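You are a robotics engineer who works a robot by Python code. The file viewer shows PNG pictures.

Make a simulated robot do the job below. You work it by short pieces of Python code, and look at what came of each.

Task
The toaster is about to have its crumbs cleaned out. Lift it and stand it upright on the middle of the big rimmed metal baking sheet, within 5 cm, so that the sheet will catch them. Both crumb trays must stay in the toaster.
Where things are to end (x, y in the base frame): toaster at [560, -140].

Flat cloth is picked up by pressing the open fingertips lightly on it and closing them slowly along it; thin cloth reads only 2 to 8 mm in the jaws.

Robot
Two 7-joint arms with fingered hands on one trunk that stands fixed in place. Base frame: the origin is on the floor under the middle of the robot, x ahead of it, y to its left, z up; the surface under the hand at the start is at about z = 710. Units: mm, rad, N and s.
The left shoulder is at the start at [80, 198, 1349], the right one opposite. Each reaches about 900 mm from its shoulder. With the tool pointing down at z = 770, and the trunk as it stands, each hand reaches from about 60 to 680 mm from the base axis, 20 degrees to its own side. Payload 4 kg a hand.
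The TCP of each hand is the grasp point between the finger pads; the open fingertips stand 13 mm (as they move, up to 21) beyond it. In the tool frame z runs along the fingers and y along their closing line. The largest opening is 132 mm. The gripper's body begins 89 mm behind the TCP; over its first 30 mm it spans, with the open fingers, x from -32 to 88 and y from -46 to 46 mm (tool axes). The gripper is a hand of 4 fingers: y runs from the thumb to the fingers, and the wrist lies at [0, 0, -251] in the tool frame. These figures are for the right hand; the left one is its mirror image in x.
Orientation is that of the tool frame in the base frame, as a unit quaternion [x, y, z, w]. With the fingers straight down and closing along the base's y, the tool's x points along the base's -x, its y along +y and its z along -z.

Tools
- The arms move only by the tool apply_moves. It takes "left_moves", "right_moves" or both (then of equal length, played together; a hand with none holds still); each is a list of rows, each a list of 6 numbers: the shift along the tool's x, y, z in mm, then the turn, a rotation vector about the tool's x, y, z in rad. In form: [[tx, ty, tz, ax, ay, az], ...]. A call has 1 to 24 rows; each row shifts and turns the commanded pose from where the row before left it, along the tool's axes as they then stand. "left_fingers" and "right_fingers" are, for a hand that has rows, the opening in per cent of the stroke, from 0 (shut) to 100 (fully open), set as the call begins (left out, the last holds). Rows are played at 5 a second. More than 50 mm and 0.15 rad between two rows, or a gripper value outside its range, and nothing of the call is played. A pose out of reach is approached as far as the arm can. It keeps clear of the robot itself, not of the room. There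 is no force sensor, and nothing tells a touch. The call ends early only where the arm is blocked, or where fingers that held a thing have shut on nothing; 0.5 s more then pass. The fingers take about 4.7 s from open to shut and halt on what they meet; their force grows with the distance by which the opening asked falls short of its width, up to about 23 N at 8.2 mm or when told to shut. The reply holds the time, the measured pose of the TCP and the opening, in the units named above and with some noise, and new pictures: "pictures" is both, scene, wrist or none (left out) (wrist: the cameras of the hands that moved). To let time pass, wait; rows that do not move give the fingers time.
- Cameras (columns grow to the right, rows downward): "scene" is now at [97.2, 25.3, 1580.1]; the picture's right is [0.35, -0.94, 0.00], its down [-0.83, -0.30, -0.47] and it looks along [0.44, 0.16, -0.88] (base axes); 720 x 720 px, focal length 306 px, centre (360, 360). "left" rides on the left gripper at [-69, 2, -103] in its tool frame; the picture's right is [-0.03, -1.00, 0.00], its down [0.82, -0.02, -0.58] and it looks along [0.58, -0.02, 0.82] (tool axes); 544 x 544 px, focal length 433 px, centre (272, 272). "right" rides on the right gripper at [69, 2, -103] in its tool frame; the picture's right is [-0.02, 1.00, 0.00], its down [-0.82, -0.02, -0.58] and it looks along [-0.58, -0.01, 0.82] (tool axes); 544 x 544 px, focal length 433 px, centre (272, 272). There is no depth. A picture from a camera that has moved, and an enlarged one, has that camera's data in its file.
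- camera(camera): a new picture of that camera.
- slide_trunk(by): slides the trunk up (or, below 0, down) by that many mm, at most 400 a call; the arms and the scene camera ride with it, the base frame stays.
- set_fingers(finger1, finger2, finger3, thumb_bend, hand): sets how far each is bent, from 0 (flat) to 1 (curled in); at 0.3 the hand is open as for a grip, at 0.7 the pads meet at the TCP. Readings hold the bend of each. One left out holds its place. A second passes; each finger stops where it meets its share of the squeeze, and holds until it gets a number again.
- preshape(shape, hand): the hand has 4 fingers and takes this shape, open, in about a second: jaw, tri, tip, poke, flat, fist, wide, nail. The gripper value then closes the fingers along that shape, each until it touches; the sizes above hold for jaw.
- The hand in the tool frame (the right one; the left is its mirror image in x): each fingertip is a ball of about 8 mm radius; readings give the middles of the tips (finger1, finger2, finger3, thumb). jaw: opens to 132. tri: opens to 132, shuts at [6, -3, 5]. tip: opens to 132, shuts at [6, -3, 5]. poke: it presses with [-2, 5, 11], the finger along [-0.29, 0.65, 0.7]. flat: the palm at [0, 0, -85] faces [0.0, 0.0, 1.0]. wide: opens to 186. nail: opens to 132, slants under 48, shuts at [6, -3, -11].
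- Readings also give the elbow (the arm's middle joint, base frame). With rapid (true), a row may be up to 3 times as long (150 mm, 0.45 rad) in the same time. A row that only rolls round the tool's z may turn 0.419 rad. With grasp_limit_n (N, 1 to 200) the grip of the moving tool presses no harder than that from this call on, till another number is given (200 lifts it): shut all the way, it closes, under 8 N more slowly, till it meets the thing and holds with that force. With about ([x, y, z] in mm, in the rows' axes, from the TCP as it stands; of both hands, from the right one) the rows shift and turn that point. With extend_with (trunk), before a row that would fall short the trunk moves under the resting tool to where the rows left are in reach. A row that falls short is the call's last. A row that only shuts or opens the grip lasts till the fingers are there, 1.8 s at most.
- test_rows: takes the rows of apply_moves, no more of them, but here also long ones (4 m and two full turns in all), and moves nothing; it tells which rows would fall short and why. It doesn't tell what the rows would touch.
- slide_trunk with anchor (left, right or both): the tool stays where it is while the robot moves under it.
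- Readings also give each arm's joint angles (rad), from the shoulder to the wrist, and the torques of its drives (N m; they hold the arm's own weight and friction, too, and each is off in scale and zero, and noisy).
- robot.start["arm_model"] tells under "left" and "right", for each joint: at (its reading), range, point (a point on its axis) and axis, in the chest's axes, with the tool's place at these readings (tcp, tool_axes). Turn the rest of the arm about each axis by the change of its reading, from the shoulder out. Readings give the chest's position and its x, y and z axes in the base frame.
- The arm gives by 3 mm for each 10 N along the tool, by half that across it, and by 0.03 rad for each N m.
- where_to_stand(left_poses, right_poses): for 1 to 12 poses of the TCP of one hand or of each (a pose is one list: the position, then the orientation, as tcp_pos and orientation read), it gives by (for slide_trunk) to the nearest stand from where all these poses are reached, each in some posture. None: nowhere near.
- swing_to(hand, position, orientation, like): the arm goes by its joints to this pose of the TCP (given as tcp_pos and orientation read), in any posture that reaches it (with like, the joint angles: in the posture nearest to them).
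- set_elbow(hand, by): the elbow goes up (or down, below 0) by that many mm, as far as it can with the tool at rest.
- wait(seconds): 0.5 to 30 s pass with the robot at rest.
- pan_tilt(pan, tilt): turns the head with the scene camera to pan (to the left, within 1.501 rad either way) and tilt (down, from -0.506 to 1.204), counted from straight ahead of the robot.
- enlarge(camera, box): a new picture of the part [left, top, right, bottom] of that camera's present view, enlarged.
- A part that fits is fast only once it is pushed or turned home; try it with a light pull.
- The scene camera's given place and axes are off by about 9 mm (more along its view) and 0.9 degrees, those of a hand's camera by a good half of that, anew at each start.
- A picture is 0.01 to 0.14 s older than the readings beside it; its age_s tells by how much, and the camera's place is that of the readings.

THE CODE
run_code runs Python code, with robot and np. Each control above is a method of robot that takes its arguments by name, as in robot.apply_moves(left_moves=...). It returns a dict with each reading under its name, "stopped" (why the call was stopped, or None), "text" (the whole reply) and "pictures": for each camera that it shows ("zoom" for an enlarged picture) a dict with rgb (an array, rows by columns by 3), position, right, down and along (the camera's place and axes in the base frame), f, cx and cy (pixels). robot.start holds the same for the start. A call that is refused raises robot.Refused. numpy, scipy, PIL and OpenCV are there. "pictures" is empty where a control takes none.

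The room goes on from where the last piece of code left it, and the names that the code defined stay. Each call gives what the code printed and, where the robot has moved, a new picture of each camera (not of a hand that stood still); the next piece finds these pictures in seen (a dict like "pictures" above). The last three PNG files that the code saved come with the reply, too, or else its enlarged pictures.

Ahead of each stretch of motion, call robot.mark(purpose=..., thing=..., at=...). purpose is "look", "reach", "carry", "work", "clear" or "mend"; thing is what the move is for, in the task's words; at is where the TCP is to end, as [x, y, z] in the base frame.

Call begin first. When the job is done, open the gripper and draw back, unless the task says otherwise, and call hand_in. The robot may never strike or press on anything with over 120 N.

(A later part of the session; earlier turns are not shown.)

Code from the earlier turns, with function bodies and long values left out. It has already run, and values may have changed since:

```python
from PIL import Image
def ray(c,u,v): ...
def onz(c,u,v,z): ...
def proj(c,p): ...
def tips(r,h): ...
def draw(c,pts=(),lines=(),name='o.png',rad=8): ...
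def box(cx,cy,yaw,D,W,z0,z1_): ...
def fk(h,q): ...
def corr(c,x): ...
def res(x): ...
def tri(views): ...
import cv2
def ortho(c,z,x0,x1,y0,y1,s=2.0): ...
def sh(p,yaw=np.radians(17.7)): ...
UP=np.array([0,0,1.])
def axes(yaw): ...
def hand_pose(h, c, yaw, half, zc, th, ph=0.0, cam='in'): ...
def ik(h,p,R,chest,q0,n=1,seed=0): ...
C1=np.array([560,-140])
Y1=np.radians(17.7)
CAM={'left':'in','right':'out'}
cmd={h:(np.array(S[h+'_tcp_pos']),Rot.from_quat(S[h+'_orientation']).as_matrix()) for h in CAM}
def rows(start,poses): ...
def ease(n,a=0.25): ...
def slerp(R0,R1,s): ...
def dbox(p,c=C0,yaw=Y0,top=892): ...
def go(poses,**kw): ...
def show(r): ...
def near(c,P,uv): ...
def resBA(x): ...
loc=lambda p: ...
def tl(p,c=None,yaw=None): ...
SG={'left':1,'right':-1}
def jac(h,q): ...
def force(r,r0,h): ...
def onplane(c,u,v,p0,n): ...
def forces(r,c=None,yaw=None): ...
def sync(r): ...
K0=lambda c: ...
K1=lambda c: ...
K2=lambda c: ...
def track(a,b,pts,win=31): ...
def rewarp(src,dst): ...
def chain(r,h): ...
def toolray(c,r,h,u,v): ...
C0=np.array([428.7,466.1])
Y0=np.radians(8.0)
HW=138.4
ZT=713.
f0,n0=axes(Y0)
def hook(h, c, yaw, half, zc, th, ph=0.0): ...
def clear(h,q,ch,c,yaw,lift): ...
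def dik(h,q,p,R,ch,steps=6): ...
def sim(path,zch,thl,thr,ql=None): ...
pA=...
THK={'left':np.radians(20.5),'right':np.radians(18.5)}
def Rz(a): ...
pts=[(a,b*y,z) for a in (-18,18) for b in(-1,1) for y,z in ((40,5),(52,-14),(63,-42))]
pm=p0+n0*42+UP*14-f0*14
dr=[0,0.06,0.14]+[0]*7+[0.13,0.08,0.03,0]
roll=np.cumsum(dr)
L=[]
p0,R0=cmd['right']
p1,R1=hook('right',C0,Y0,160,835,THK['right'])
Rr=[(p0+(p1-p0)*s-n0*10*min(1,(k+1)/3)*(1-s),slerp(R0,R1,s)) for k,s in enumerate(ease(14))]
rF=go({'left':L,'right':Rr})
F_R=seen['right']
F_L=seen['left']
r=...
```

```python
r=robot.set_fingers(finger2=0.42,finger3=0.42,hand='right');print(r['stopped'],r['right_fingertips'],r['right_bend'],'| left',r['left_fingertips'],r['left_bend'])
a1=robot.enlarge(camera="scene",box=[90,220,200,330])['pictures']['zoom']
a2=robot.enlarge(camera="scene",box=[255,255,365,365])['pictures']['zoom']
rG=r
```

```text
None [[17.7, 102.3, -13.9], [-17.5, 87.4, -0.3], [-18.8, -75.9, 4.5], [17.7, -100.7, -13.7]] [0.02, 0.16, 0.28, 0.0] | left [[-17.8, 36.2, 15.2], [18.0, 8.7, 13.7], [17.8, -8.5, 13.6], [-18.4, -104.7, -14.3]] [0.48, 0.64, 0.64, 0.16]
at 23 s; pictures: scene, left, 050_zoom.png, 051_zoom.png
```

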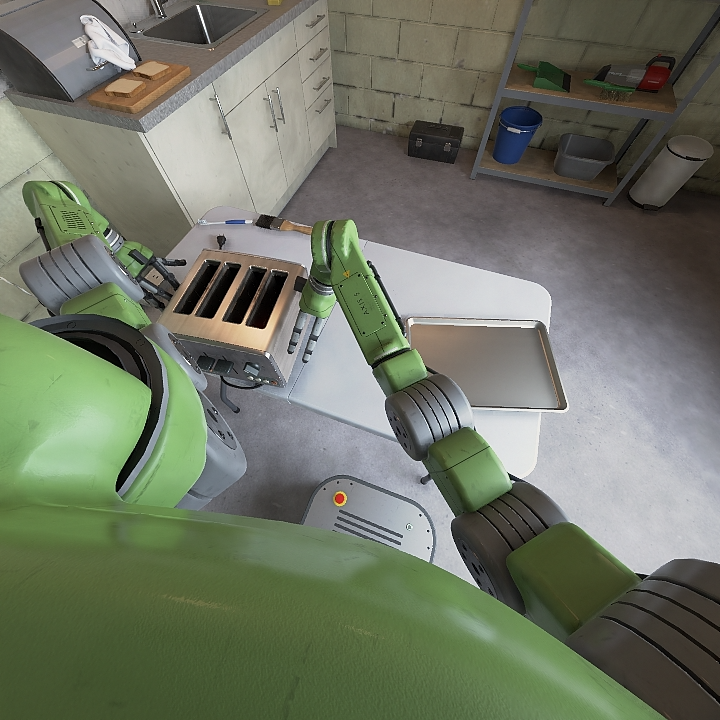

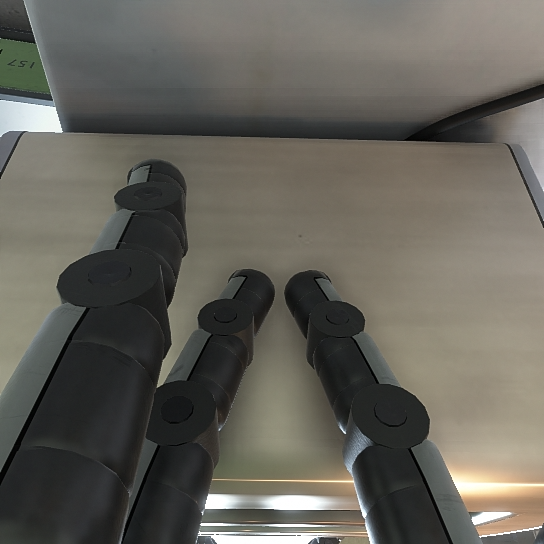

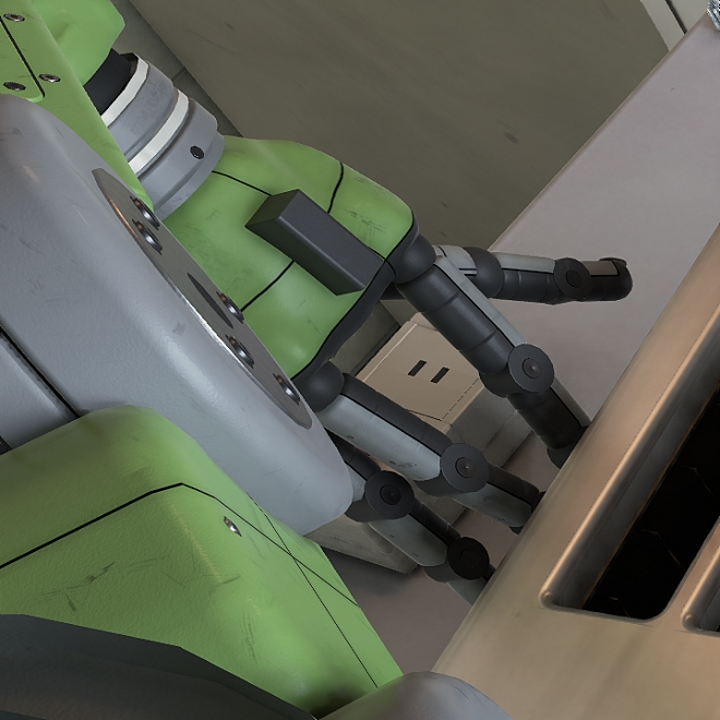

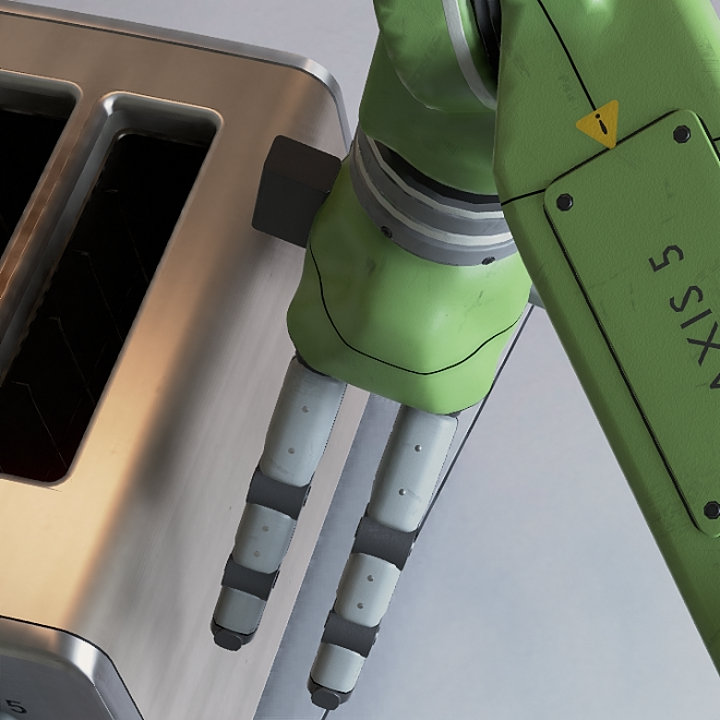

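```python
for uv in [(297,190),(276,220),(362,290),(385,262)]:
    o,d=toolray(a1,rG,'left',*uv);print('box',o+d*(53-o[0])/d[0])
print('cord',tl(np.array([onz(K2(F_L),u,v,ZT+3) for u,v in [(418,138),(450,122),(490,107),(543,91)]])))
print('left edge',[tl(onplane(K2(F_L),u,v,np.array([*C0,0])+n0*HW,n0))[0] for u,v in [(25,131),(507,143)]])
print('right edge',[tl(onplane(K1(F_R),u,v,np.array([*C0,0])-n0*HW,n0))[0] for u,v in [(47,127),(533,115)]])
r=robot.preshape(shape='wide',hand='left')
r=robot.set_fingers(finger1=0,thumb_bend=0,finger2=0.42,finger3=0.42,hand='left');print(r['left_fingertips'],r['right_fingertips'])
DZ2=35
rG=robot.slide_trunk(by=-DZ2);sync(rG);show(rG)
for h in CAM: print(h,rG[h+'_bend'],tl(tips(rG,h)))
```

```text
box [  53.     -3.2  -136.63]
box [  53.      9.82 -136.1 ]
box [  53.      9.59 -106.45]
box [  53.     -3.83 -105.95]
cord [[ 80.6  128.19 716.  ]
 [ 94.09 139.   716.  ]
 [110.84 148.59 716.  ]
 [132.45 158.28 716.  ]]
left edge [array([-121.78,  138.4 ,  731.92]), array([120.19, 138.4 , 730.55])]
right edge [array([ 121.76, -138.4 ,  728.87]), array([-126.17, -138.4 ,  730.45])]
[[-18.4, 105.0, -15.1], [18.4, 68.9, 6.5], [18.2, -67.2, 6.4], [-17.9, -98.5, -11.0]] [[17.7, 102.3, -13.9], [-17.7, 55.6, 5.5], [-17.9, -54.1, 4.7], [17.7, -100.7, -13.7]]
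stopped None clock 26.0 chest [2.3, 2.5, 1153.9]
left [407.5 644.2 806.1] err [0. 0. 0.] rot err deg [0. 0. 0.] open 187.3
  tips [[-18.0, 104.3, -13.0], [18.2, 55.4, 4.8], [17.9, -54.8, 5.1], [-18.0, -98.6, -9.8]]
  q [1.04, 1.038, 0.45, 0.037, 2.548, 2.281, -1.705] tau [0.61, 27.59, 16.42, 5.88, 0.55, 0.2, 0.11] elbow [238.7, 465.8, 1092.9]
right [453.8 287.  806.3] err [0. 0. 0.] rot err deg [0. 0. 0.] open 188.2
  tips [[17.7, 102.3, -13.9], [-18.2, 55.1, 5.0], [-17.9, -54.1, 4.7], [17.7, -100.7, -13.7]]
  q [-0.81, 0.504, 0.733, 0.644, 2.714, 2.044, 0.035] tau [0.57, 17.88, 12.22, 6.36, 0.29, 0.02, -0.01] elbow [253.6, -14.2, 986.8]
left [0.0, 0.42, 0.42, 0.0] [[-100.56  200.6   811.46]
 [ -51.57  160.51  808.1 ]
 [  58.63  160.89  807.96]
 [ 102.35  199.84  808.93]]
right [0.02, 0.42, 0.42, 0.0] [[-102.39 -202.14  813.38]
 [ -55.18 -162.03  807.29]
 [  54.02 -162.37  807.83]
 [ 100.61 -201.99  813.85]]
at 26 s; pictures: scene, right, left
```

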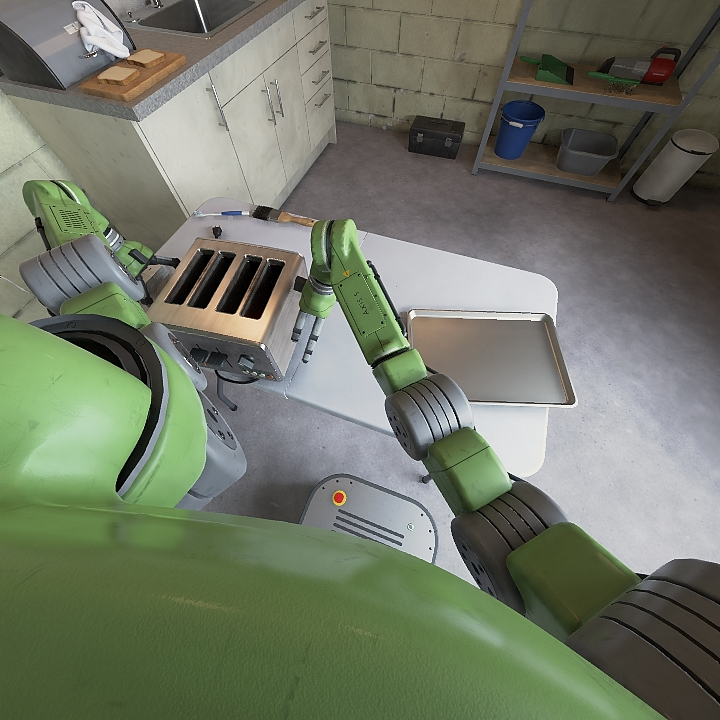

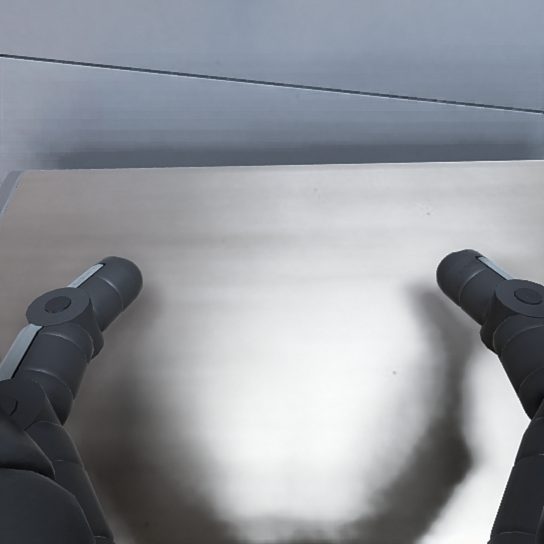

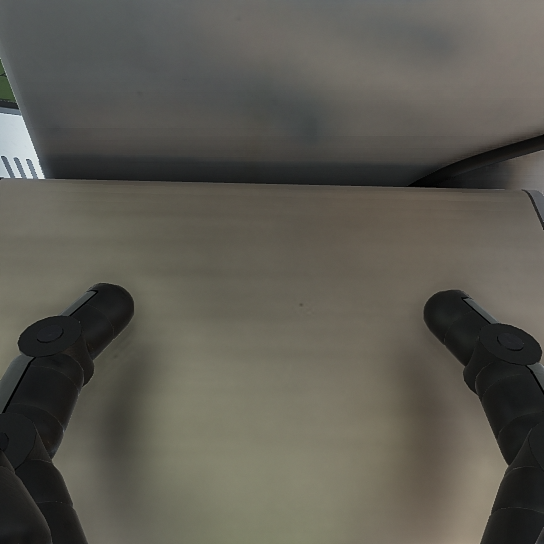

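```python
def hook(h,c,yaw,half,zc,th,df=-3.):
    f,n=axes(yaw);o=n*SG[h];dn=-UP
    z=-o*np.sin(th)+dn*np.cos(th);inn=-o*np.cos(th)-dn*np.sin(th)
    x=inn if h=='left' else -inn
    return np.array([c[0],c[1],zc])+f*df+o*half-inn*18-z*5,np.array([x,np.cross(z,x),z]).T
THK={'left':np.radians(20.5),'right':np.radians(20)}
dn={}
for h in CAM:
    p0,R0=cmd[h];p1,R1=hook(h,C0,Y0,152,718,THK[h])
    dn[h]=[(p0+(p1-p0)*s,slerp(R0,R1,s)) for s in (.08,.26,.48,.68,.83,.93,1)]
full={h:list(dn[h])+[hook(h,c,np.radians(y),132,721+12,THK[h]) for c,y,hf in pA[1:]]+[hook(h,C1,Y1,150,721-45,THK[h])] for h in CAM}
t=robot.test_rows(left_moves=rows(cmd['left'],full['left']),right_moves=rows(cmd['right'],full['right']))['text'];print(t)
if t.startswith('every row'):
    robot.mark(purpose="reach",thing="toaster",at=[float(v) for v in hook('right',C0,Y0,143,721,THK['right'])[0]])
    rH=go(dn);show(rH)
    for h in CAM: print(h,tl(tips(rH,h)))
```

```text
every row is in reach
left fingertips at the last pose, as now bent (base frame): [[399.0, 8.0, 678.0], [458.0, -16.0, 673.0], [563.0, 18.0, 674.0], [592.0, 68.0, 675.0]]
right fingertips at the last pose, as now bent (base frame): [[515.0, -353.0, 679.0], [548.0, -301.0, 674.0], [652.0, -268.0, 674.0], [709.0, -292.0, 680.0]]
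stopped None clock 28.1 chest [2.1, 1.7, 1149.8]
left [402.7 635.  717.5] err [0.72 0.37 1.12] rot err deg [ 0.1  -0.16  0.19] open 187.3
  tips [[-18.0, 104.3, -13.0], [17.4, 53.6, 4.4], [17.9, -54.8, 5.1], [-18.0, -98.6, -9.8]]
  q [1.038, 0.97, 0.173, 0.335, 2.597, 2.19, -1.658] tau [0.97, 21.55, 12.8, 3.82, -0.07, -0.28, -0.06] elbow [233.5, 461.0, 1020.9]
right [450.3 295.3 719.7] err [ 0.82 -1.42  3.16] rot err deg [0.16 0.16 0.01] open 188.2
  tips [[17.7, 102.3, -13.9], [-18.2, 55.1, 5.0], [-17.9, -54.1, 4.7], [17.7, -100.7, -13.7]]
  q [-0.817, 0.522, 0.562, 0.593, 2.878, 1.752, 0.136] tau [-0.32, 16.34, 11.56, 6.21, 0.11, -0.13, 0.0] elbow [254.5, -15.2, 958.2]
left [[-106.63  191.94  723.09]
 [ -55.79  152.86  719.28]
 [  52.61  152.5   719.13]
 [  96.28  191.48  720.7 ]]
right [[-104.66 -193.58  726.89]
 [ -57.48 -153.35  721.42]
 [  51.72 -153.71  721.33]
 [  98.34 -193.46  726.21]]
at 28 s; pictures: scene, right, left
```

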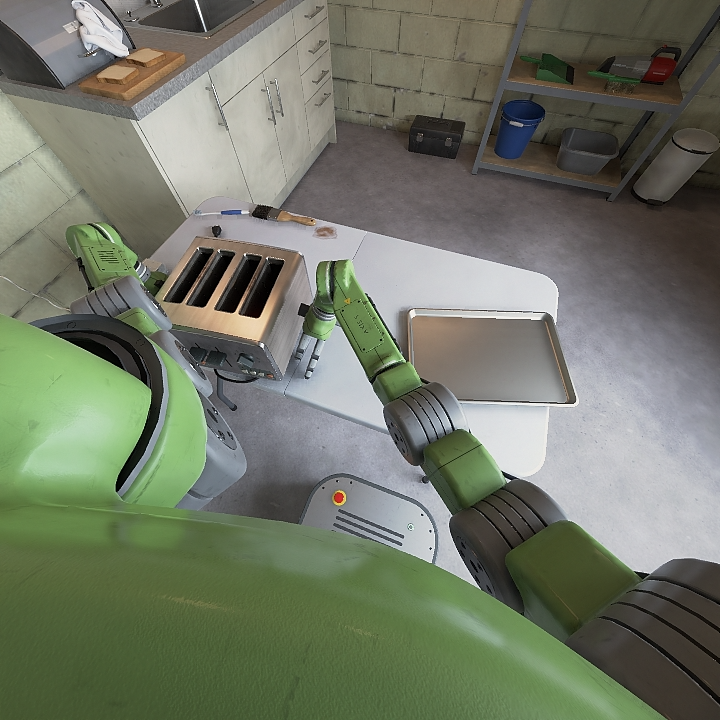

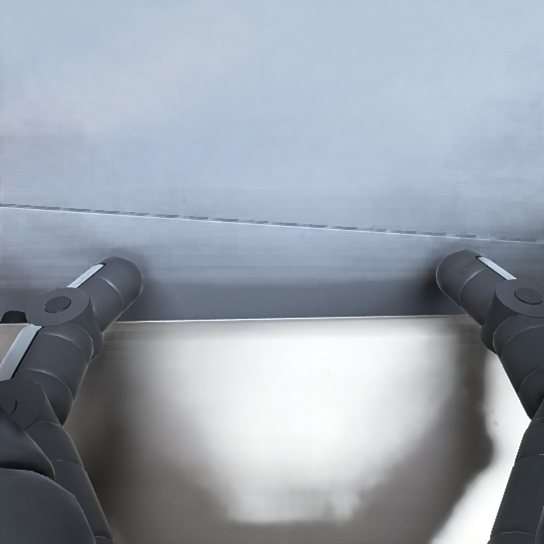

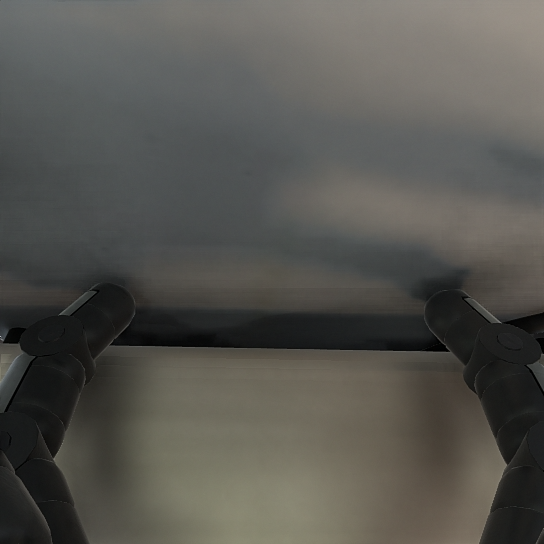

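```python
H_R=seen['right'];H_L=seen['left']
print('left edge',[tl(onplane(K2(H_L),u,v,np.array([*C0,0])+n0*HW,n0))[0] for u,v in [(115,346),(440,351)]])
print('right edge',[tl(onplane(K1(H_R),u,v,np.array([*C0,0])-n0*HW,n0))[0] for u,v in [(120,321),(460,314)]],'foot',tl(onz(K1(H_R),14,311,710.5)))
ZT=710.5
base={h:cmd[h] for h in CAM}
ex={'left':1.0,'right':1.04};dz={'left':1.,'right':-3.}
sq={h:[(base[h][0]-SG[h]*n0*d*ex[h]+UP*dz[h]*min(1,(k+1)/2),base[h][1]) for k,d in enumerate((3,7,11,14.5,17.5))] for h in CAM}
rI=go(sq);show(rI)
def forces(r,r0,yaw):
    f,n=axes(yaw);out={}
    for h in CAM:
        t,R,P,A=fk(h,r[h+'_joint angles'])
        pc=tips(r,h)[1:3].mean(0)-SG[h]*n*5+UP*10-np.array(r['chest position'])
        J=np.array([np.cross(A[k],pc-P[k]) for k in range(7)])/1000
        F=np.linalg.lstsq(J,np.array(r[h+'_joint torques'])-r0[h+'_joint torques'],rcond=None)[0];out[h]=np.array([F@f,F@n,F[2]])
    return out
print(forces(rI,rH,Y0))
for h in CAM: print(h,tl(tips(rI,h)))
```

```text
left edge [array([-56.29, 138.4 , 728.23]), array([ 53.03, 138.4 , 727.21])]
right edge [array([  53.06, -138.4 ,  726.96]), array([ -60.39, -138.4 ,  727.28])] foot [[ 104.7  -117.97  710.5 ]]
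stopped None clock 29.6 chest [2.0, 2.8, 1147.3]
left [399.5 625.4 718.6] err [-4.92  8.1   1.22] rot err deg [ 0.97  0.26 -0.12] open 187.4
  tips [[-18.0, 104.3, -13.0], [17.8, 52.8, 7.6], [18.4, -57.2, 6.0], [-17.2, -97.8, -10.8]]
  q [1.026, 0.803, 0.391, 0.353, 2.536, 2.272, -1.688] tau [-6.72, 14.59, 8.79, -0.19, 4.96, 5.14, 0.12] elbow [230.3, 445.0, 1003.1]
right [450.7 305.6 718.1] err [ 3.76 -9.14  4.56] rot err deg [ 0.18 -0.43 -0.34] open 188.2
  tips [[17.7, 102.3, -13.9], [-18.2, 57.1, 5.3], [-18.1, -52.7, 6.2], [17.7, -100.7, -13.7]]
  q [-0.829, 0.583, 0.45, 0.668, 2.861, 1.766, 0.15] tau [-11.61, 19.69, 11.32, 6.79, 4.67, -1.36, 0.09] elbow [251.9, -8.4, 953.5]
{'left': array([ -2.6 , -24.83,   5.01]), 'right': array([  3.78,  30.85, -10.78])}
left [[-110.99  183.34  725.06]
 [ -59.59  142.61  717.49]
 [  50.42  142.35  718.97]
 [  91.1   181.43  722.83]]
right [[-103.03 -182.79  724.25]
 [ -57.55 -142.75  718.93]
 [  52.26 -143.19  718.92]
 [  99.96 -183.93  725.67]]
at 30 s; pictures: scene, right, left
```

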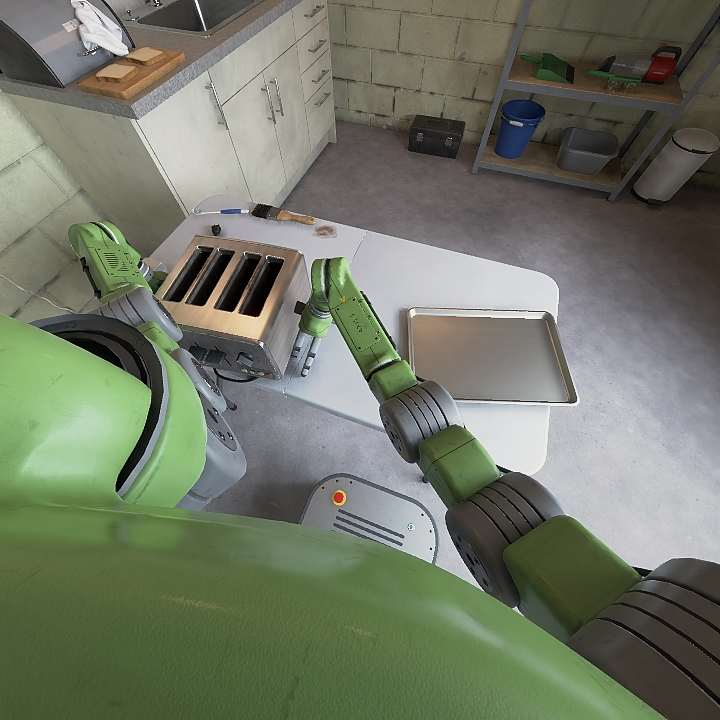

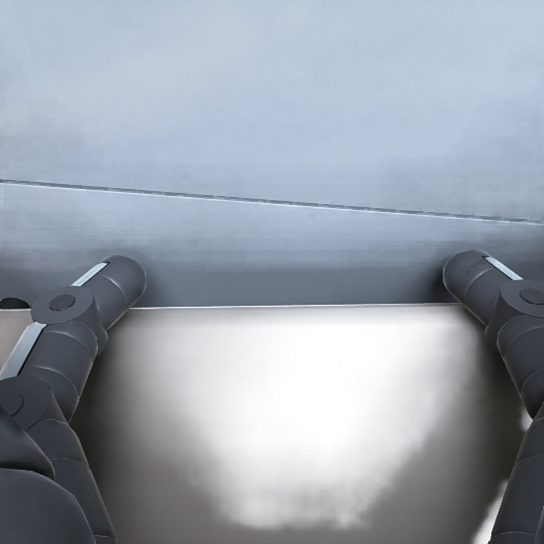

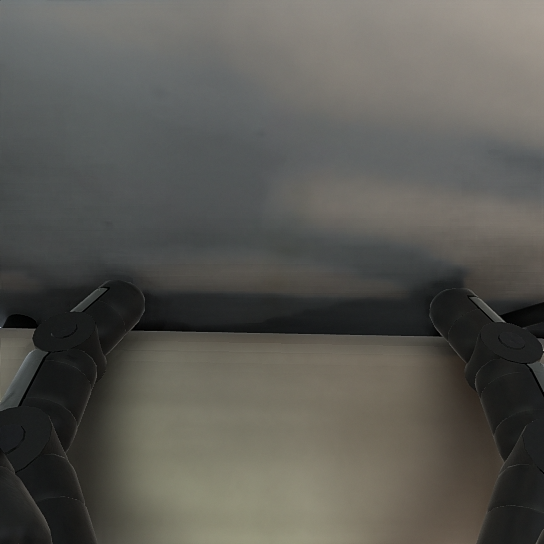

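```python
I_R=seen['right'];I_L=seen['left']
base={h:cmd[h] for h in CAM}
up={'left':11.,'right':27.}
lf={h:[(base[h][0]+UP*up[h]*s-SG[h]*n0*0.7*s,base[h][1]) for s in (.12,.35,.6,.85,1)] for h in CAM}
robot.mark(purpose="carry",thing="toaster",at=[float(v) for v in hook('right',C1,Y1,143,721,THK['right'])[0]])
rJ=go(lf,pictures='wrist');show(rJ);print(forces(rJ,rH,Y0))
for h in CAM: print(h,tl(tips(rJ,h)))
```

```text
stopped None clock 31.1 chest [5.9, 6.5, 1148.2]
left [401.6 626.3 722.5] err [-2.92  9.69 -5.88] rot err deg [1.29 0.48 0.09] open 187.3
  tips [[-18.0, 104.3, -13.0], [17.8, 55.7, 6.6], [17.9, -53.9, 5.6], [-18.5, -97.6, -9.7]]
  q [1.025, 0.764, 0.449, 0.36, 2.51, 2.306, -1.7] tau [-7.59, 22.1, 14.56, 2.48, 6.39, 5.9, -0.06] elbow [231.1, 443.0, 1003.5]
right [448.1 304.4 729.8] err [  1.25 -11.03 -10.74] rot err deg [-1.57  0.21  0.46] open 188.2
  tips [[18.4, 103.0, -13.6], [-18.0, 53.6, 7.4], [-18.0, -55.5, 5.9], [17.7, -100.7, -13.7]]
  q [-0.836, 0.579, 0.487, 0.667, 2.812, 1.843, 0.122] tau [-11.26, 34.41, 24.06, 15.55, 6.56, -1.06, 0.49] elbow [250.1, -10.0, 959.4]
{'left': array([  0.52, -24.29,  17.18]), 'right': array([ 1.95, 28.27, 14.76])}
left [[-108.84  183.51  729.41]
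 [ -60.21  143.34  722.4 ]
 [  49.39  143.75  722.8 ]
 [  93.04  183.23  725.09]]
right [[-106.06 -185.4   737.65]
 [ -57.05 -143.83  728.89]
 [  52.05 -143.45  729.49]
 [  97.62 -183.16  736.42]]
at 31 s; pictures: scene, right
```

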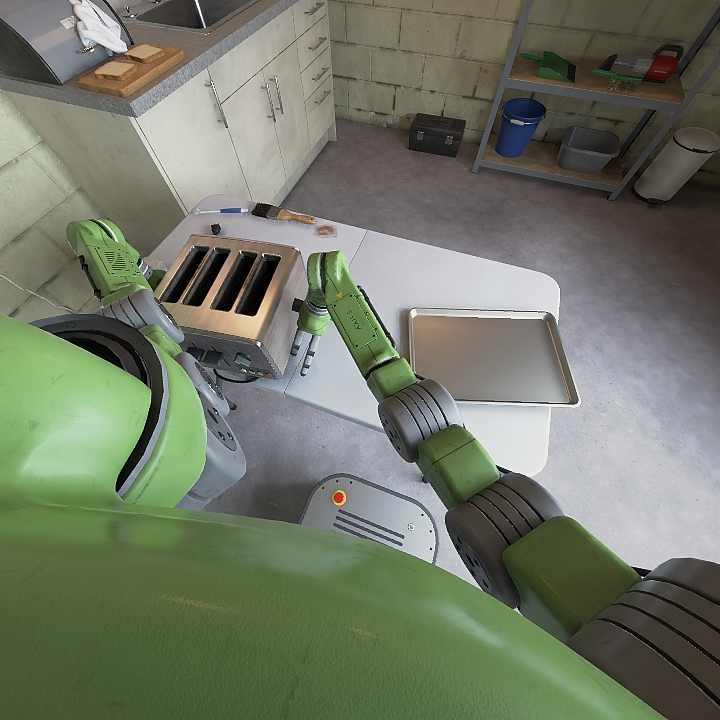

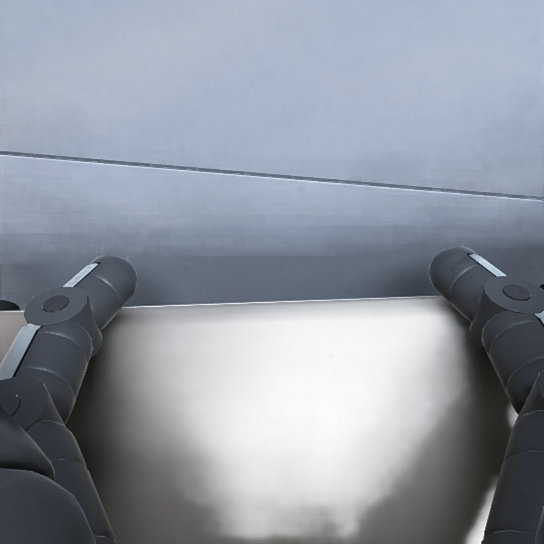

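```python
J_R=seen['right'];J_L=robot.camera(camera='left')['pictures']['left']
def edge_v(c,u,v0,v1):
    g=cv2.GaussianBlur(c['rgb'].astype(float).mean(2),(0,0),0.8)[:,u-8:u+9].mean(1);d=np.gradient(g);return v0+int(np.argmax(d[v0:v1]))
def engage(r,c,h,yaw):
    f,n=axes(yaw);T=tips(r,h)[1:3];m=T.mean(0);K=K2 if h=='left' else K1
    uv=[(u,edge_v(c,u,255,365)) for u in (160,400)]
    P=np.array([onplane(K(c),u,v,m-SG[h]*n*5,n) for u,v in uv])
    return uv,[(round((p-m)@f),round(p[2]-m[2],1)) for p in P]
for nm,r,cl,cr in (('I',rI,I_L,I_R),('J0',rJ,rJ['pictures']['left'],rJ['pictures']['right']),('J',rJ,J_L,J_R)):
    print(nm,engage(r,cl,'left',Y0),engage(r,cr,'right',Y0))
Image.fromarray((255*(J_L['rgb']/255.)**0.6).astype(np.uint8)).save('o1.png')
J_S=robot.enlarge(camera="scene",box=[60,190,360,490])['pictures']['zoom'];Image.fromarray(J_S['rgb']).save('o2.png')
```

```text
I ([(160, 330), (400, 335)], [(-39, np.float64(8.5)), (38, np.float64(8.1))]) ([(160, 306), (400, 303)], [(42, np.float64(8.4)), (-33, np.float64(8.7))])
J0 ([(160, 325), (400, 333)], [(-37, np.float64(5.3)), (41, np.float64(5.8))]) ([(160, 305), (400, 296)], [(39, np.float64(9.4)), (-35, np.float64(8.0))])
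J ([(160, 325), (400, 333)], [(-37, np.float64(5.3)), (41, np.float64(5.8))]) ([(160, 305), (400, 296)], [(39, np.float64(9.4)), (-35, np.float64(8.0))])
at 31 s; pictures: o1.png, o2.png
```

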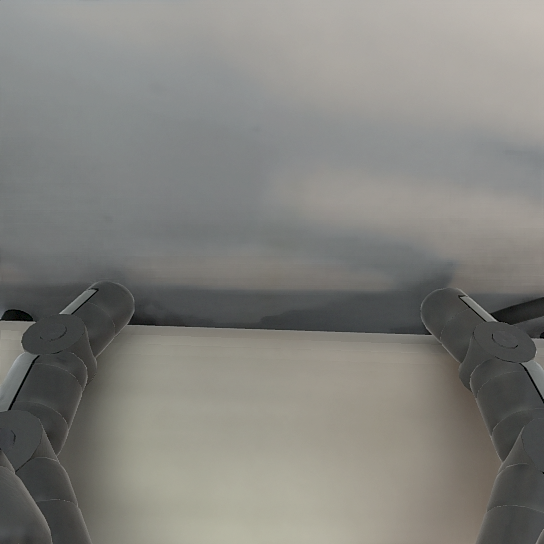

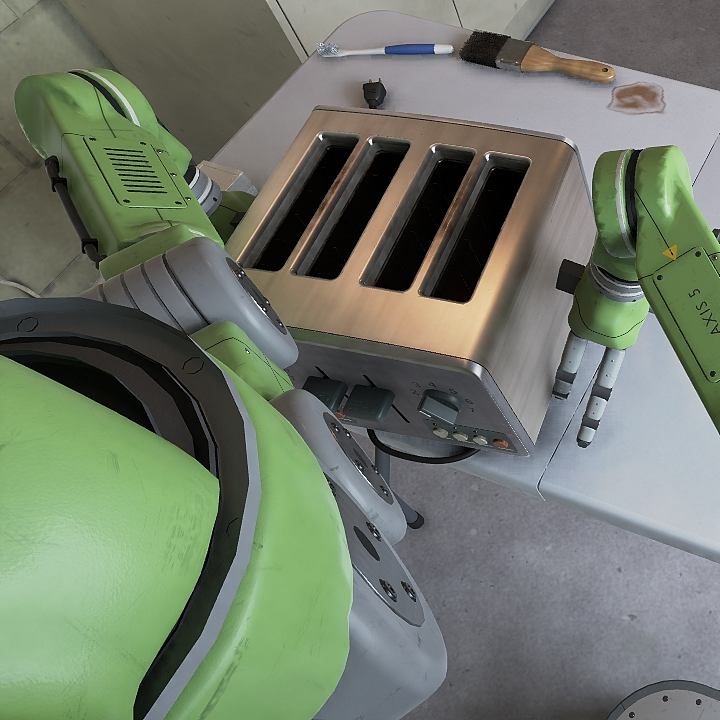

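```python
base={h:cmd[h] for h in CAM}
up={'left':7.,'right':0.}
lf={h:[(base[h][0]+UP*up[h]*s-SG[h]*n0*d,base[h][1]) for d,s in ((1.3,0),(2.3,.25),(2.3,.65),(2.3,1))] for h in CAM}
rK=go(lf,pictures='wrist');show(rK);print(forces(rK,rH,Y0))
for h in CAM: print(h,tl(tips(rK,h))[1:3],engage(rK,rK['pictures'][h],h,Y0))
```

```text
stopped None clock 32.4 chest [6.4, 6.9, 1148.2]
left [402.1 626.3 729.7] err [-2.74 11.97 -5.68] rot err deg [ 1.47  0.42 -0.31] open 187.4
  tips [[-18.0, 104.3, -13.0], [18.2, 53.2, 4.1], [18.6, -55.9, 4.1], [-17.4, -99.0, -10.6]]
  q [1.023, 0.742, 0.496, 0.354, 2.487, 2.339, -1.724] tau [-8.91, 19.39, 13.43, 1.41, 7.09, 6.91, 0.12] elbow [228.7, 437.2, 1001.1]
right [450.  305.3 726.8] err [  3.47 -12.41 -13.74] rot err deg [-1.73  0.2   0.46] open 188.2
  tips [[18.4, 103.0, -13.6], [-17.4, 51.8, 6.7], [-18.0, -55.5, 5.9], [17.7, -100.7, -13.7]]
  q [-0.838, 0.588, 0.478, 0.658, 2.81, 1.838, 0.122] tau [-13.43, 36.23, 26.22, 17.56, 7.84, -0.9, 0.55] elbow [254.2, -4.4, 960.8]
{'left': array([ -1.77, -30.19,  17.09]), 'right': array([-0.52, 30.57, 18.56])}
left [[-57.34 144.09 731.95]
 [ 51.76 143.12 731.66]] ([(160, 327), (400, 338)], [(-38, np.float64(5.1)), (38, np.float64(7.0))])
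right [[ -53.24 -143.99  726.31]
 [  54.06 -142.82  726.42]] ([(160, 304), (400, 293)], [(38, np.float64(7.6)), (-38, np.float64(5.3))])
at 32 s; pictures: scene, left
```

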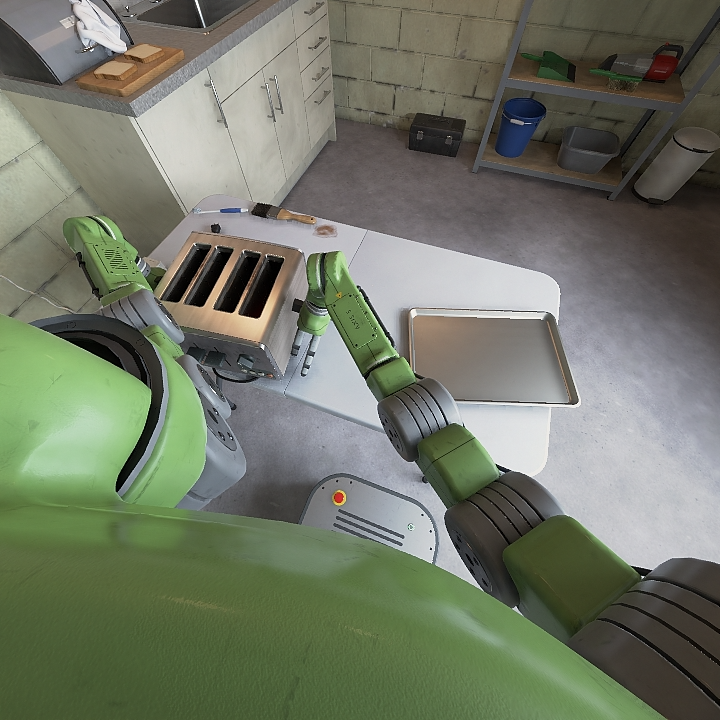

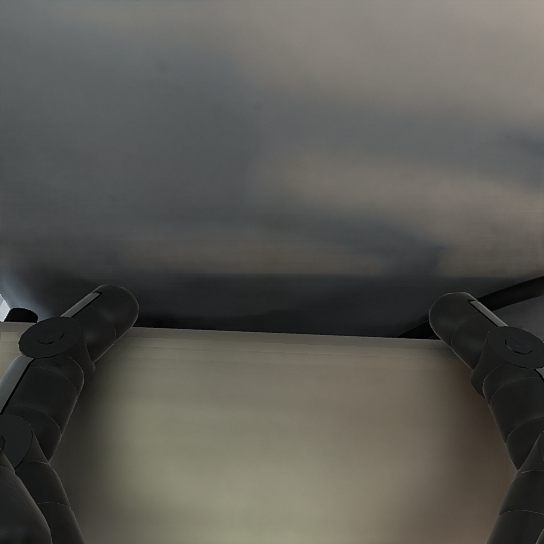

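```python
def trunk(by):
    r=robot.slide_trunk(by=by)
    for h in CAM: cmd[h]=(cmd[h][0]+UP*by,cmd[h][1])
    return r
def check(r,yaw):
    show(r);print(forces(r,rH,yaw));P={}
    for h in CAM:
        P[h]=robot.camera(camera=h)['pictures'][h];print(h,tips(r,h)[1:3],engage(r,P[h],h,yaw))
    return P
rL=trunk(10);PL=check(rL,Y0)
```

```text
stopped None clock 33.3 chest [5.6, 6.1, 1156.9]
left [399.7 625.4 739.9] err [-5.14 11.07 -5.48] rot err deg [ 1.47  0.42 -0.31] open 187.4
  tips [[-18.0, 104.3, -13.0], [18.0, 53.8, 4.4], [18.0, -55.5, 4.5], [-18.4, -97.9, -10.9]]
  q [1.025, 0.738, 0.503, 0.356, 2.485, 2.342, -1.724] tau [-9.06, 19.17, 13.01, 1.34, 7.23, 6.83, 0.17] elbow [230.2, 440.4, 1013.4]
right [448.7 304.2 737.7] err [  2.17 -13.51 -12.84] rot err deg [-1.82  0.1   0.52] open 188.2
  tips [[18.4, 103.0, -13.6], [-17.4, 51.8, 6.7], [-17.9, -55.3, 5.8], [17.7, -100.7, -13.7]]
  q [-0.838, 0.586, 0.482, 0.658, 2.808, 1.84, 0.12] tau [-13.22, 37.22, 26.13, 16.72, 7.89, -0.88, 0.57] elbow [252.6, -6.6, 965.0]
{'left': array([ -0.73, -29.92,  15.77]), 'right': array([ 0.46, 31.37, 18.24])}
left [[348.86 599.92 741.8 ]
 [457.18 614.51 741.29]] ([(160, 326), (400, 336)], [(-37, np.float64(4.5)), (40, np.float64(5.9))])
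right [[394.71 314.95 737.1 ]
 [500.6  331.   737.44]] ([(160, 303), (400, 293)], [(39, np.float64(6.8)), (-36, np.float64(5.0))])
at 33 s; pictures: scene, right, left
```

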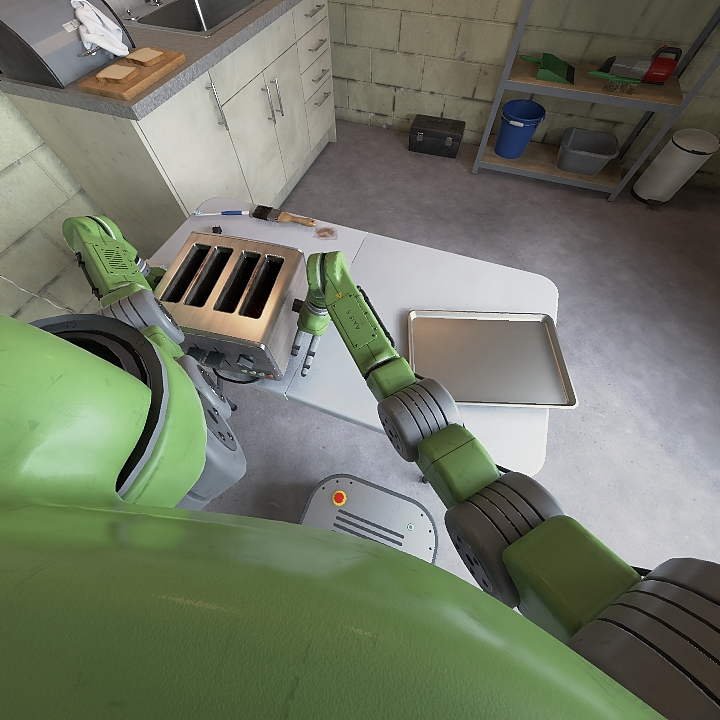

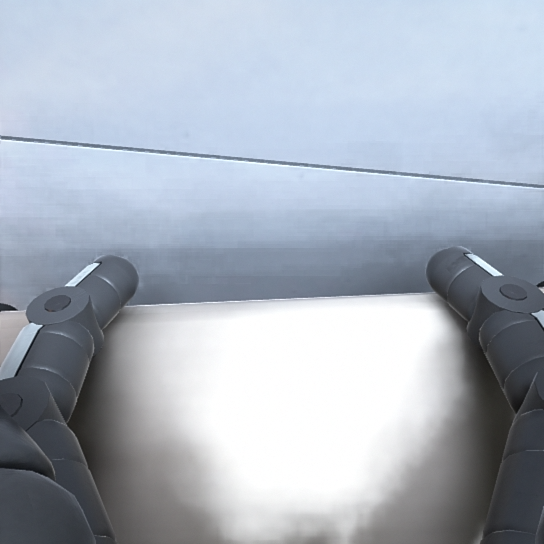

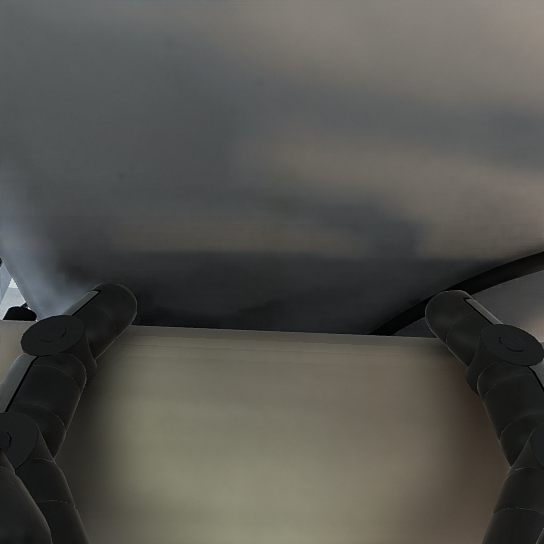

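```python
def edge_sub(c,u):
    g=cv2.GaussianBlur(c['rgb'].astype(float).mean(2),(0,0),0.8)[:,u-8:u+9].mean(1);d=np.gradient(g);v=255+int(np.argmax(d[255:365]))
    return round(float(v+0.5*(d[v-1]-d[v+1])/(d[v-1]-2*d[v]+d[v+1])),2)
for h in CAM: print(h,[[edge_sub(c,u) for u in (160,400)] for c in (rJ['pictures'][h],rK['pictures'][h],PL[h],seen[h])])
def dround(p,c,yaw,top):
    f,n=axes(yaw);d=p-[c[0],c[1],0]
    a=np.linalg.norm(np.maximum(0,[abs(d@n)-118,p[2]-top+20]))-20
    return np.hypot(max(a,0),max(0,abs(d@f)-128))
def clr(P,A,c,yaw,top):
    m=min(dround(P[i]+(P[i+1]-P[i])*s,c,yaw,top)-42 for i in (2,3,4) for s in np.linspace(0,1,15))
    return min([m]+[dround(P[3]+A[3]*25*s,c,yaw,top)-45 for s in (-1,1)])
top=tips(rL,'left')[1:3,2].mean()+5+163
print('now',[clr(*chain(rL,h),C0,Y0,top) for h in CAM],top)
def sim2(path):
    ch=np.array(rL['chest position']);Q={h:np.array(rL[h+'_joint angles']) for h in CAM};o={h:[] for h in CAM}
    for c,y,tL,tR in path:
        y=np.radians(y)
        for h,t,z,hf in (('left',tL,747,134),('right',tR,752,134)):
            Q[h],e=dik(h,Q[h],*hook(h,c,y,hf,z,np.radians(t)),ch,3);_,_,P,A=fk(h,Q[h])
            o[h].append((round(e),round(clr(P+ch,A,c,y,z+168)))+((float(Q[h][4].round(2)),) if h=='right' else ()))
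    print(o)
sim2([(C0,8,20.5,20),((468,428),8,21,20),((510,378),9,22,20),((545,312),12,23,20),((565,230),16,24,21),((568,110),18,24,23),((564,0),18,24,24),((560,-136),17.8,24,24)])
sim2([(C0,8,20.5,20),((468,428),8,20.5,20),((510,378),9,20.5,20),((545,312),12,20.5,20),((565,230),16,22,21),((568,110),18,22,22),((564,0),18,22,22),((560,-136),17.8,21,21)])
sim2([(C0,8,20.5,20),((472,425),6,21,20),((520,372),6,22,20),((558,305),9,22,20),((580,225),14,23,21),((580,110),17,23,22),((570,0),18,23,22),((560,-136),17.8,22,22)])
```

```text
left [[325.37, 333.38], [327.45, 337.53], [325.89, 335.84], [325.89, 335.84]]
right [[304.65, 296.08], [303.86, 293.41], [303.34, 293.32], [303.35, 293.31]]
now [np.float64(24.09348181690939), np.float64(89.33200227849571)] 909.5462269073114
{'left': [(0, 20), (0, 14), (0, 9), (0, 15), (0, 38), (0, 73), (0, 95), (0, 96)], 'right': [(0, 87, 2.82), (0, 87, 2.82), (0, 86, 2.82), (0, 86, 2.82), (0, 86, 2.81), (0, 58, 2.74), (0, 34, 2.66), (0, 18, 2.6)]}
{'left': [(0, 20), (0, 14), (0, 8), (0, 12), (0, 34), (0, 68), (0, 90), (0, 89)], 'right': [(0, 87, 2.82), (0, 87, 2.82), (0, 86, 2.82), (0, 86, 2.82), (0, 86, 2.81), (0, 56, 2.72), (0, 31, 2.63), (0, 15, 2.56)]}
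{'left': [(0, 20), (0, 17), (0, 14), (0, 16), (0, 37), (0, 70), (0, 93), (0, 91)], 'right': [(0, 87, 2.82), (0, 87, 2.82), (0, 86, 2.82), (0, 86, 2.82), (0, 88, 2.82), (0, 59, 2.74), (0, 32, 2.64), (0, 16, 2.58)]}
at 33 s; pictures: none, as the robot has not moved
```

```python
def rr_(path): return [round(np.hypot(*(hook('right',c,np.radians(y),143,0,.35)[0][:2]+axes(np.radians(y))[1][:2]*18.6-[82,-192]))) for c,y,_,_ in path]
for p in ([(C0,8,20.5,20),((478,422),5,21.5,20),((530,368),4,22.5,20),((572,300),6,23,20),((594,220),11,23,20.5),((590,110),16,23,22),((575,0),17.8,23,22),((560,-136),17.8,22,22)],
          [(C0,8,20.5,20),((482,420),4,21.5,20),((536,364),2,22,20),((578,296),4,23,20),((596,215),9,23,20.5),((590,110),15,23,22),((575,0),17.8,23,22),((560,-136),17.8,22,22)]):
    sim2(p);print(rr_(p))
```

```text
{'left': [(0, 20), (0, 20), (0, 19), (0, 21), (0, 36), (0, 69), (0, 93), (0, 91)], 'right': [(0, 87, 2.82), (0, 87, 2.81), (0, 86, 2.82), (0, 86, 2.82), (0, 88, 2.82), (0, 63, 2.77), (0, 34, 2.66), (0, 17, 2.59)]}
[631, 622, 617, 612, 601, 569, 537, 525]
{'left': [(0, 20), (0, 22), (0, 23), (0, 23), (0, 34), (0, 66), (0, 93), (0, 91)], 'right': [(0, 87, 2.82), (0, 87, 2.81), (0, 86, 2.82), (0, 86, 2.82), (0, 88, 2.82), (0, 65, 2.77), (0, 36, 2.67), (0, 19, 2.6)]}
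[631, 621, 615, 610, 596, 566, 537, 525]
at 33 s; pictures: none, as the robot has not moved
```

```python
from scipy.interpolate import PchipInterpolator
# x, y, yaw, leanL, leanR, halfL, halfR, zL, zR
def state_poses(states):
    return {'left':[hook('left',s[:2],np.radians(s[2]),s[5],s[7],np.radians(s[3])) for s in states],
            'right':[hook('right',s[:2],np.radians(s[2]),s[6],s[8],np.radians(s[4])) for s in states]}
def along(W,n,a=0.3):
    W=np.array(W,float);d=np.r_[0,np.cumsum(np.linalg.norm(np.diff(W[:,[0,1,7]],axis=0),axis=1))]
    return PchipInterpolator(d/d[-1],W)(ease(n,a))
s0=[*C0,8,20.5,20,131.5,130.8,747,752]
print([np.round(state_poses([s0])[h][0][0]-cmd[h][0],2) for h in CAM])
W=[s0,[478,422,5,21.5,20,131.3,130.6,748,753],[530,368,4,22.5,20,131,130.3,749,753],[572,300,6,23,20,130.8,130.1,750,753]]
P=state_poses(along(W,14))
t=robot.test_rows(left_moves=rows(cmd['left'],P['left']),right_moves=rows(cmd['right'],P['right']))['text'];print(t[:200])
if t.startswith('every row'):
    rM=go(P);sM=W[-1];PM=check(rM,np.radians(6))
    print('clear',[clr(*chain(rM,h),sM[:2],np.radians(6),tips(rM,h)[1:3,2].mean()+168) for h in CAM])
```

```text
[array([0., 0., 0.]), array([-0.,  0.,  0.])]
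every row is in reach
left fingertips at the last pose, as now bent (base frame): [[447.0, 458.0, 751.0], [501.0, 423.0, 748.0], [610.0, 434.0, 748.0], [648.0, 478.0, 749.0]]
right fingertips at the l
stopped None clock 36.4 chest [6.9, 3.1, 1154.3]
left [549.8 460.5 740.3] err [-3.61 12.31 -7.27] rot err deg [ 1.67  0.5  -0.29] open 187.4
  tips [[-18.0, 104.3, -13.0], [18.6, 54.8, 4.7], [18.6, -53.8, 4.8], [-18.3, -98.6, -9.9]]
  q [0.653, 0.644, 0.497, 0.532, 2.583, 2.363, -1.374] tau [-12.56, 22.73, 17.03, 5.04, 10.25, 6.95, 0.16] elbow [292.1, 359.7, 983.9]
right [587.4 138.2 738.1] err [  2.84 -13.58 -13.44] rot err deg [-1.5  -0.11  0.25] open 188.2
  tips [[18.4, 103.0, -13.6], [-18.6, 53.6, 4.5], [-18.8, -53.0, 4.7], [17.7, -100.7, -13.7]]
  q [-0.459, 0.609, 0.492, 0.607, 2.817, 1.936, -0.253] tau [-17.39, 31.43, 22.72, 14.45, 9.86, 2.71, 0.48] elbow [313.5, -80.7, 976.2]
{'left': array([ -3.41, -31.04,  20.16]), 'right': array([-3.67, 30.67, 19.45])}
left [[497.18 436.1  742.99]
 [605.24 446.88 742.27]] ([(160, 326), (400, 335)], [(-36, np.float64(4.4)), (41, np.float64(5.3))])
right [[532.04 151.32 739.78]
 [637.98 163.17 739.56]] ([(160, 303), (400, 296)], [(41, np.float64(7.4)), (-35, np.float64(6.2))])
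clear [np.float64(21.319079072878623), np.float64(92.00429240025704)]
at 36 s; pictures: scene, right, left
```

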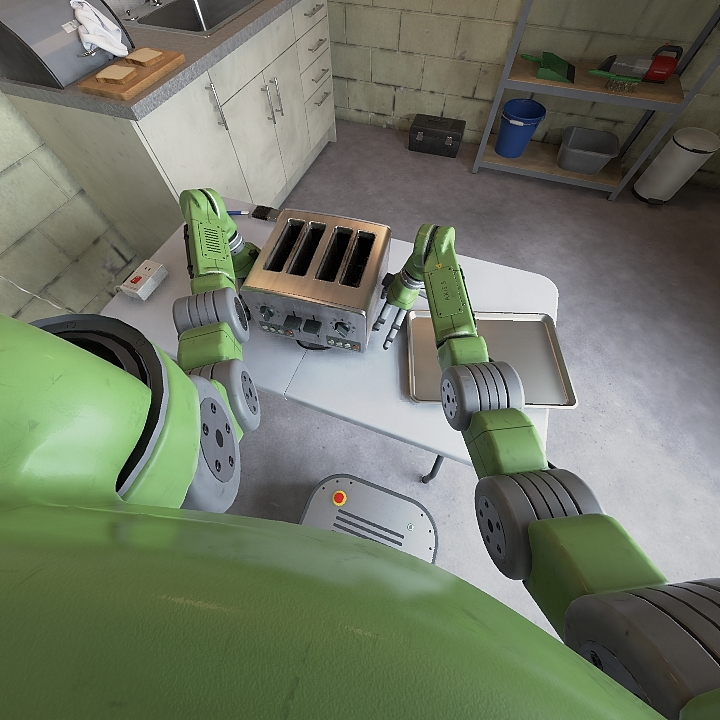

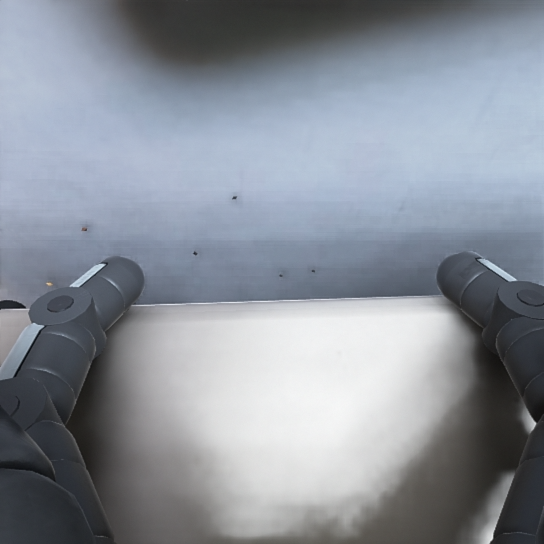

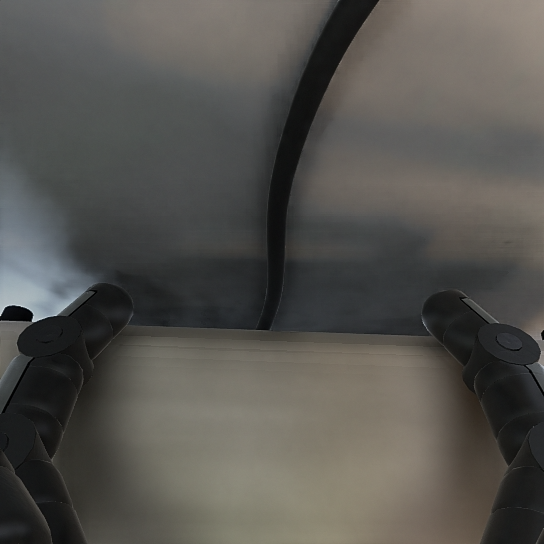

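```python
UPB=28
rN=trunk(UPB);print(rN['stopped'],forces(rN,rH,np.radians(6)))
sN=list(sM);sN[7]+=UPB;sN[8]+=UPB
W=[sN,[590,220,11,23,20.5,130.9,130.2,778,780.5],[588,110,16,22.5,21.5,131,130.3,778,780],[574,0,17.8,22,21.5,131.1,130.4,778,779.5],[560,-137,17.8,21.5,21.5,131.2,130.5,778,779]]
P=state_poses(along(W,20))
t=robot.test_rows(left_moves=rows(cmd['left'],P['left']),right_moves=rows(cmd['right'],P['right']))['text'];print(t[:60])
if t.startswith('every row') and rN['stopped'] is None:
    rO=go(P);sO=W[-1];PO=check(rO,np.radians(17.8))
    print('clear',[clr(*chain(rO,h),sO[:2],np.radians(17.8),tips(rO,h)[1:3,2].mean()+168) for h in CAM])
```

```text
None {'left': array([ -4.42, -30.97,  21.52]), 'right': array([-3.47, 31.1 , 19.33])}
every row is in reach
left fingertips at the last pose, as n
stopped None clock 41.8 chest [7.0, -2.0, 1183.8]
left [507.7  12.2 761.8] err [ -3.66   7.51 -14.26] rot err deg [ 1.94  0.69 -0.06] open 187.4
  tips [[-18.0, 104.3, -13.0], [18.4, 57.0, 4.7], [17.5, -52.8, 5.2], [-18.3, -98.6, -9.9]]
  q [-0.255, -0.061, 0.695, 1.381, 2.611, 2.279, -0.164] tau [-8.72, 35.0, 30.41, 13.41, 9.78, 1.26, 0.51] elbow [193.9, 168.6, 902.8]
right [ 607.1 -296.   771.6] err [  4.38 -16.14  -5.46] rot err deg [-1.5  -0.35  0.23] open 188.2
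  tips [[18.4, 103.0, -13.6], [-18.6, 53.6, 4.5], [-18.4, -53.8, 5.5], [17.7, -100.7, -13.7]]
  q [0.316, 0.63, 0.661, 0.312, 2.611, 2.264, -1.408] tau [-16.9, 16.15, 10.89, 3.12, 8.56, 9.18, 0.18] elbow [339.9, -278.2, 1038.5]
{'left': array([-11.44, -18.82,  31.92]), 'right': array([-4.75, 38.26, 17.99])}
left [[459.17 -23.18 763.56]
 [563.55  10.92 762.66]] ([(160, 335), (400, 342)], [(-35, np.float64(7.1)), (41, np.float64(7.6))])
right [[ 550.25 -294.5   773.85]
 [ 652.33 -261.12  772.59]] ([(160, 300), (400, 294)], [(41, np.float64(4.4)), (-36, np.float64(3.8))])
clear [np.float64(89.8795841266425), np.float64(26.974472841966247)]
at 42 s; pictures: scene, right, left
```

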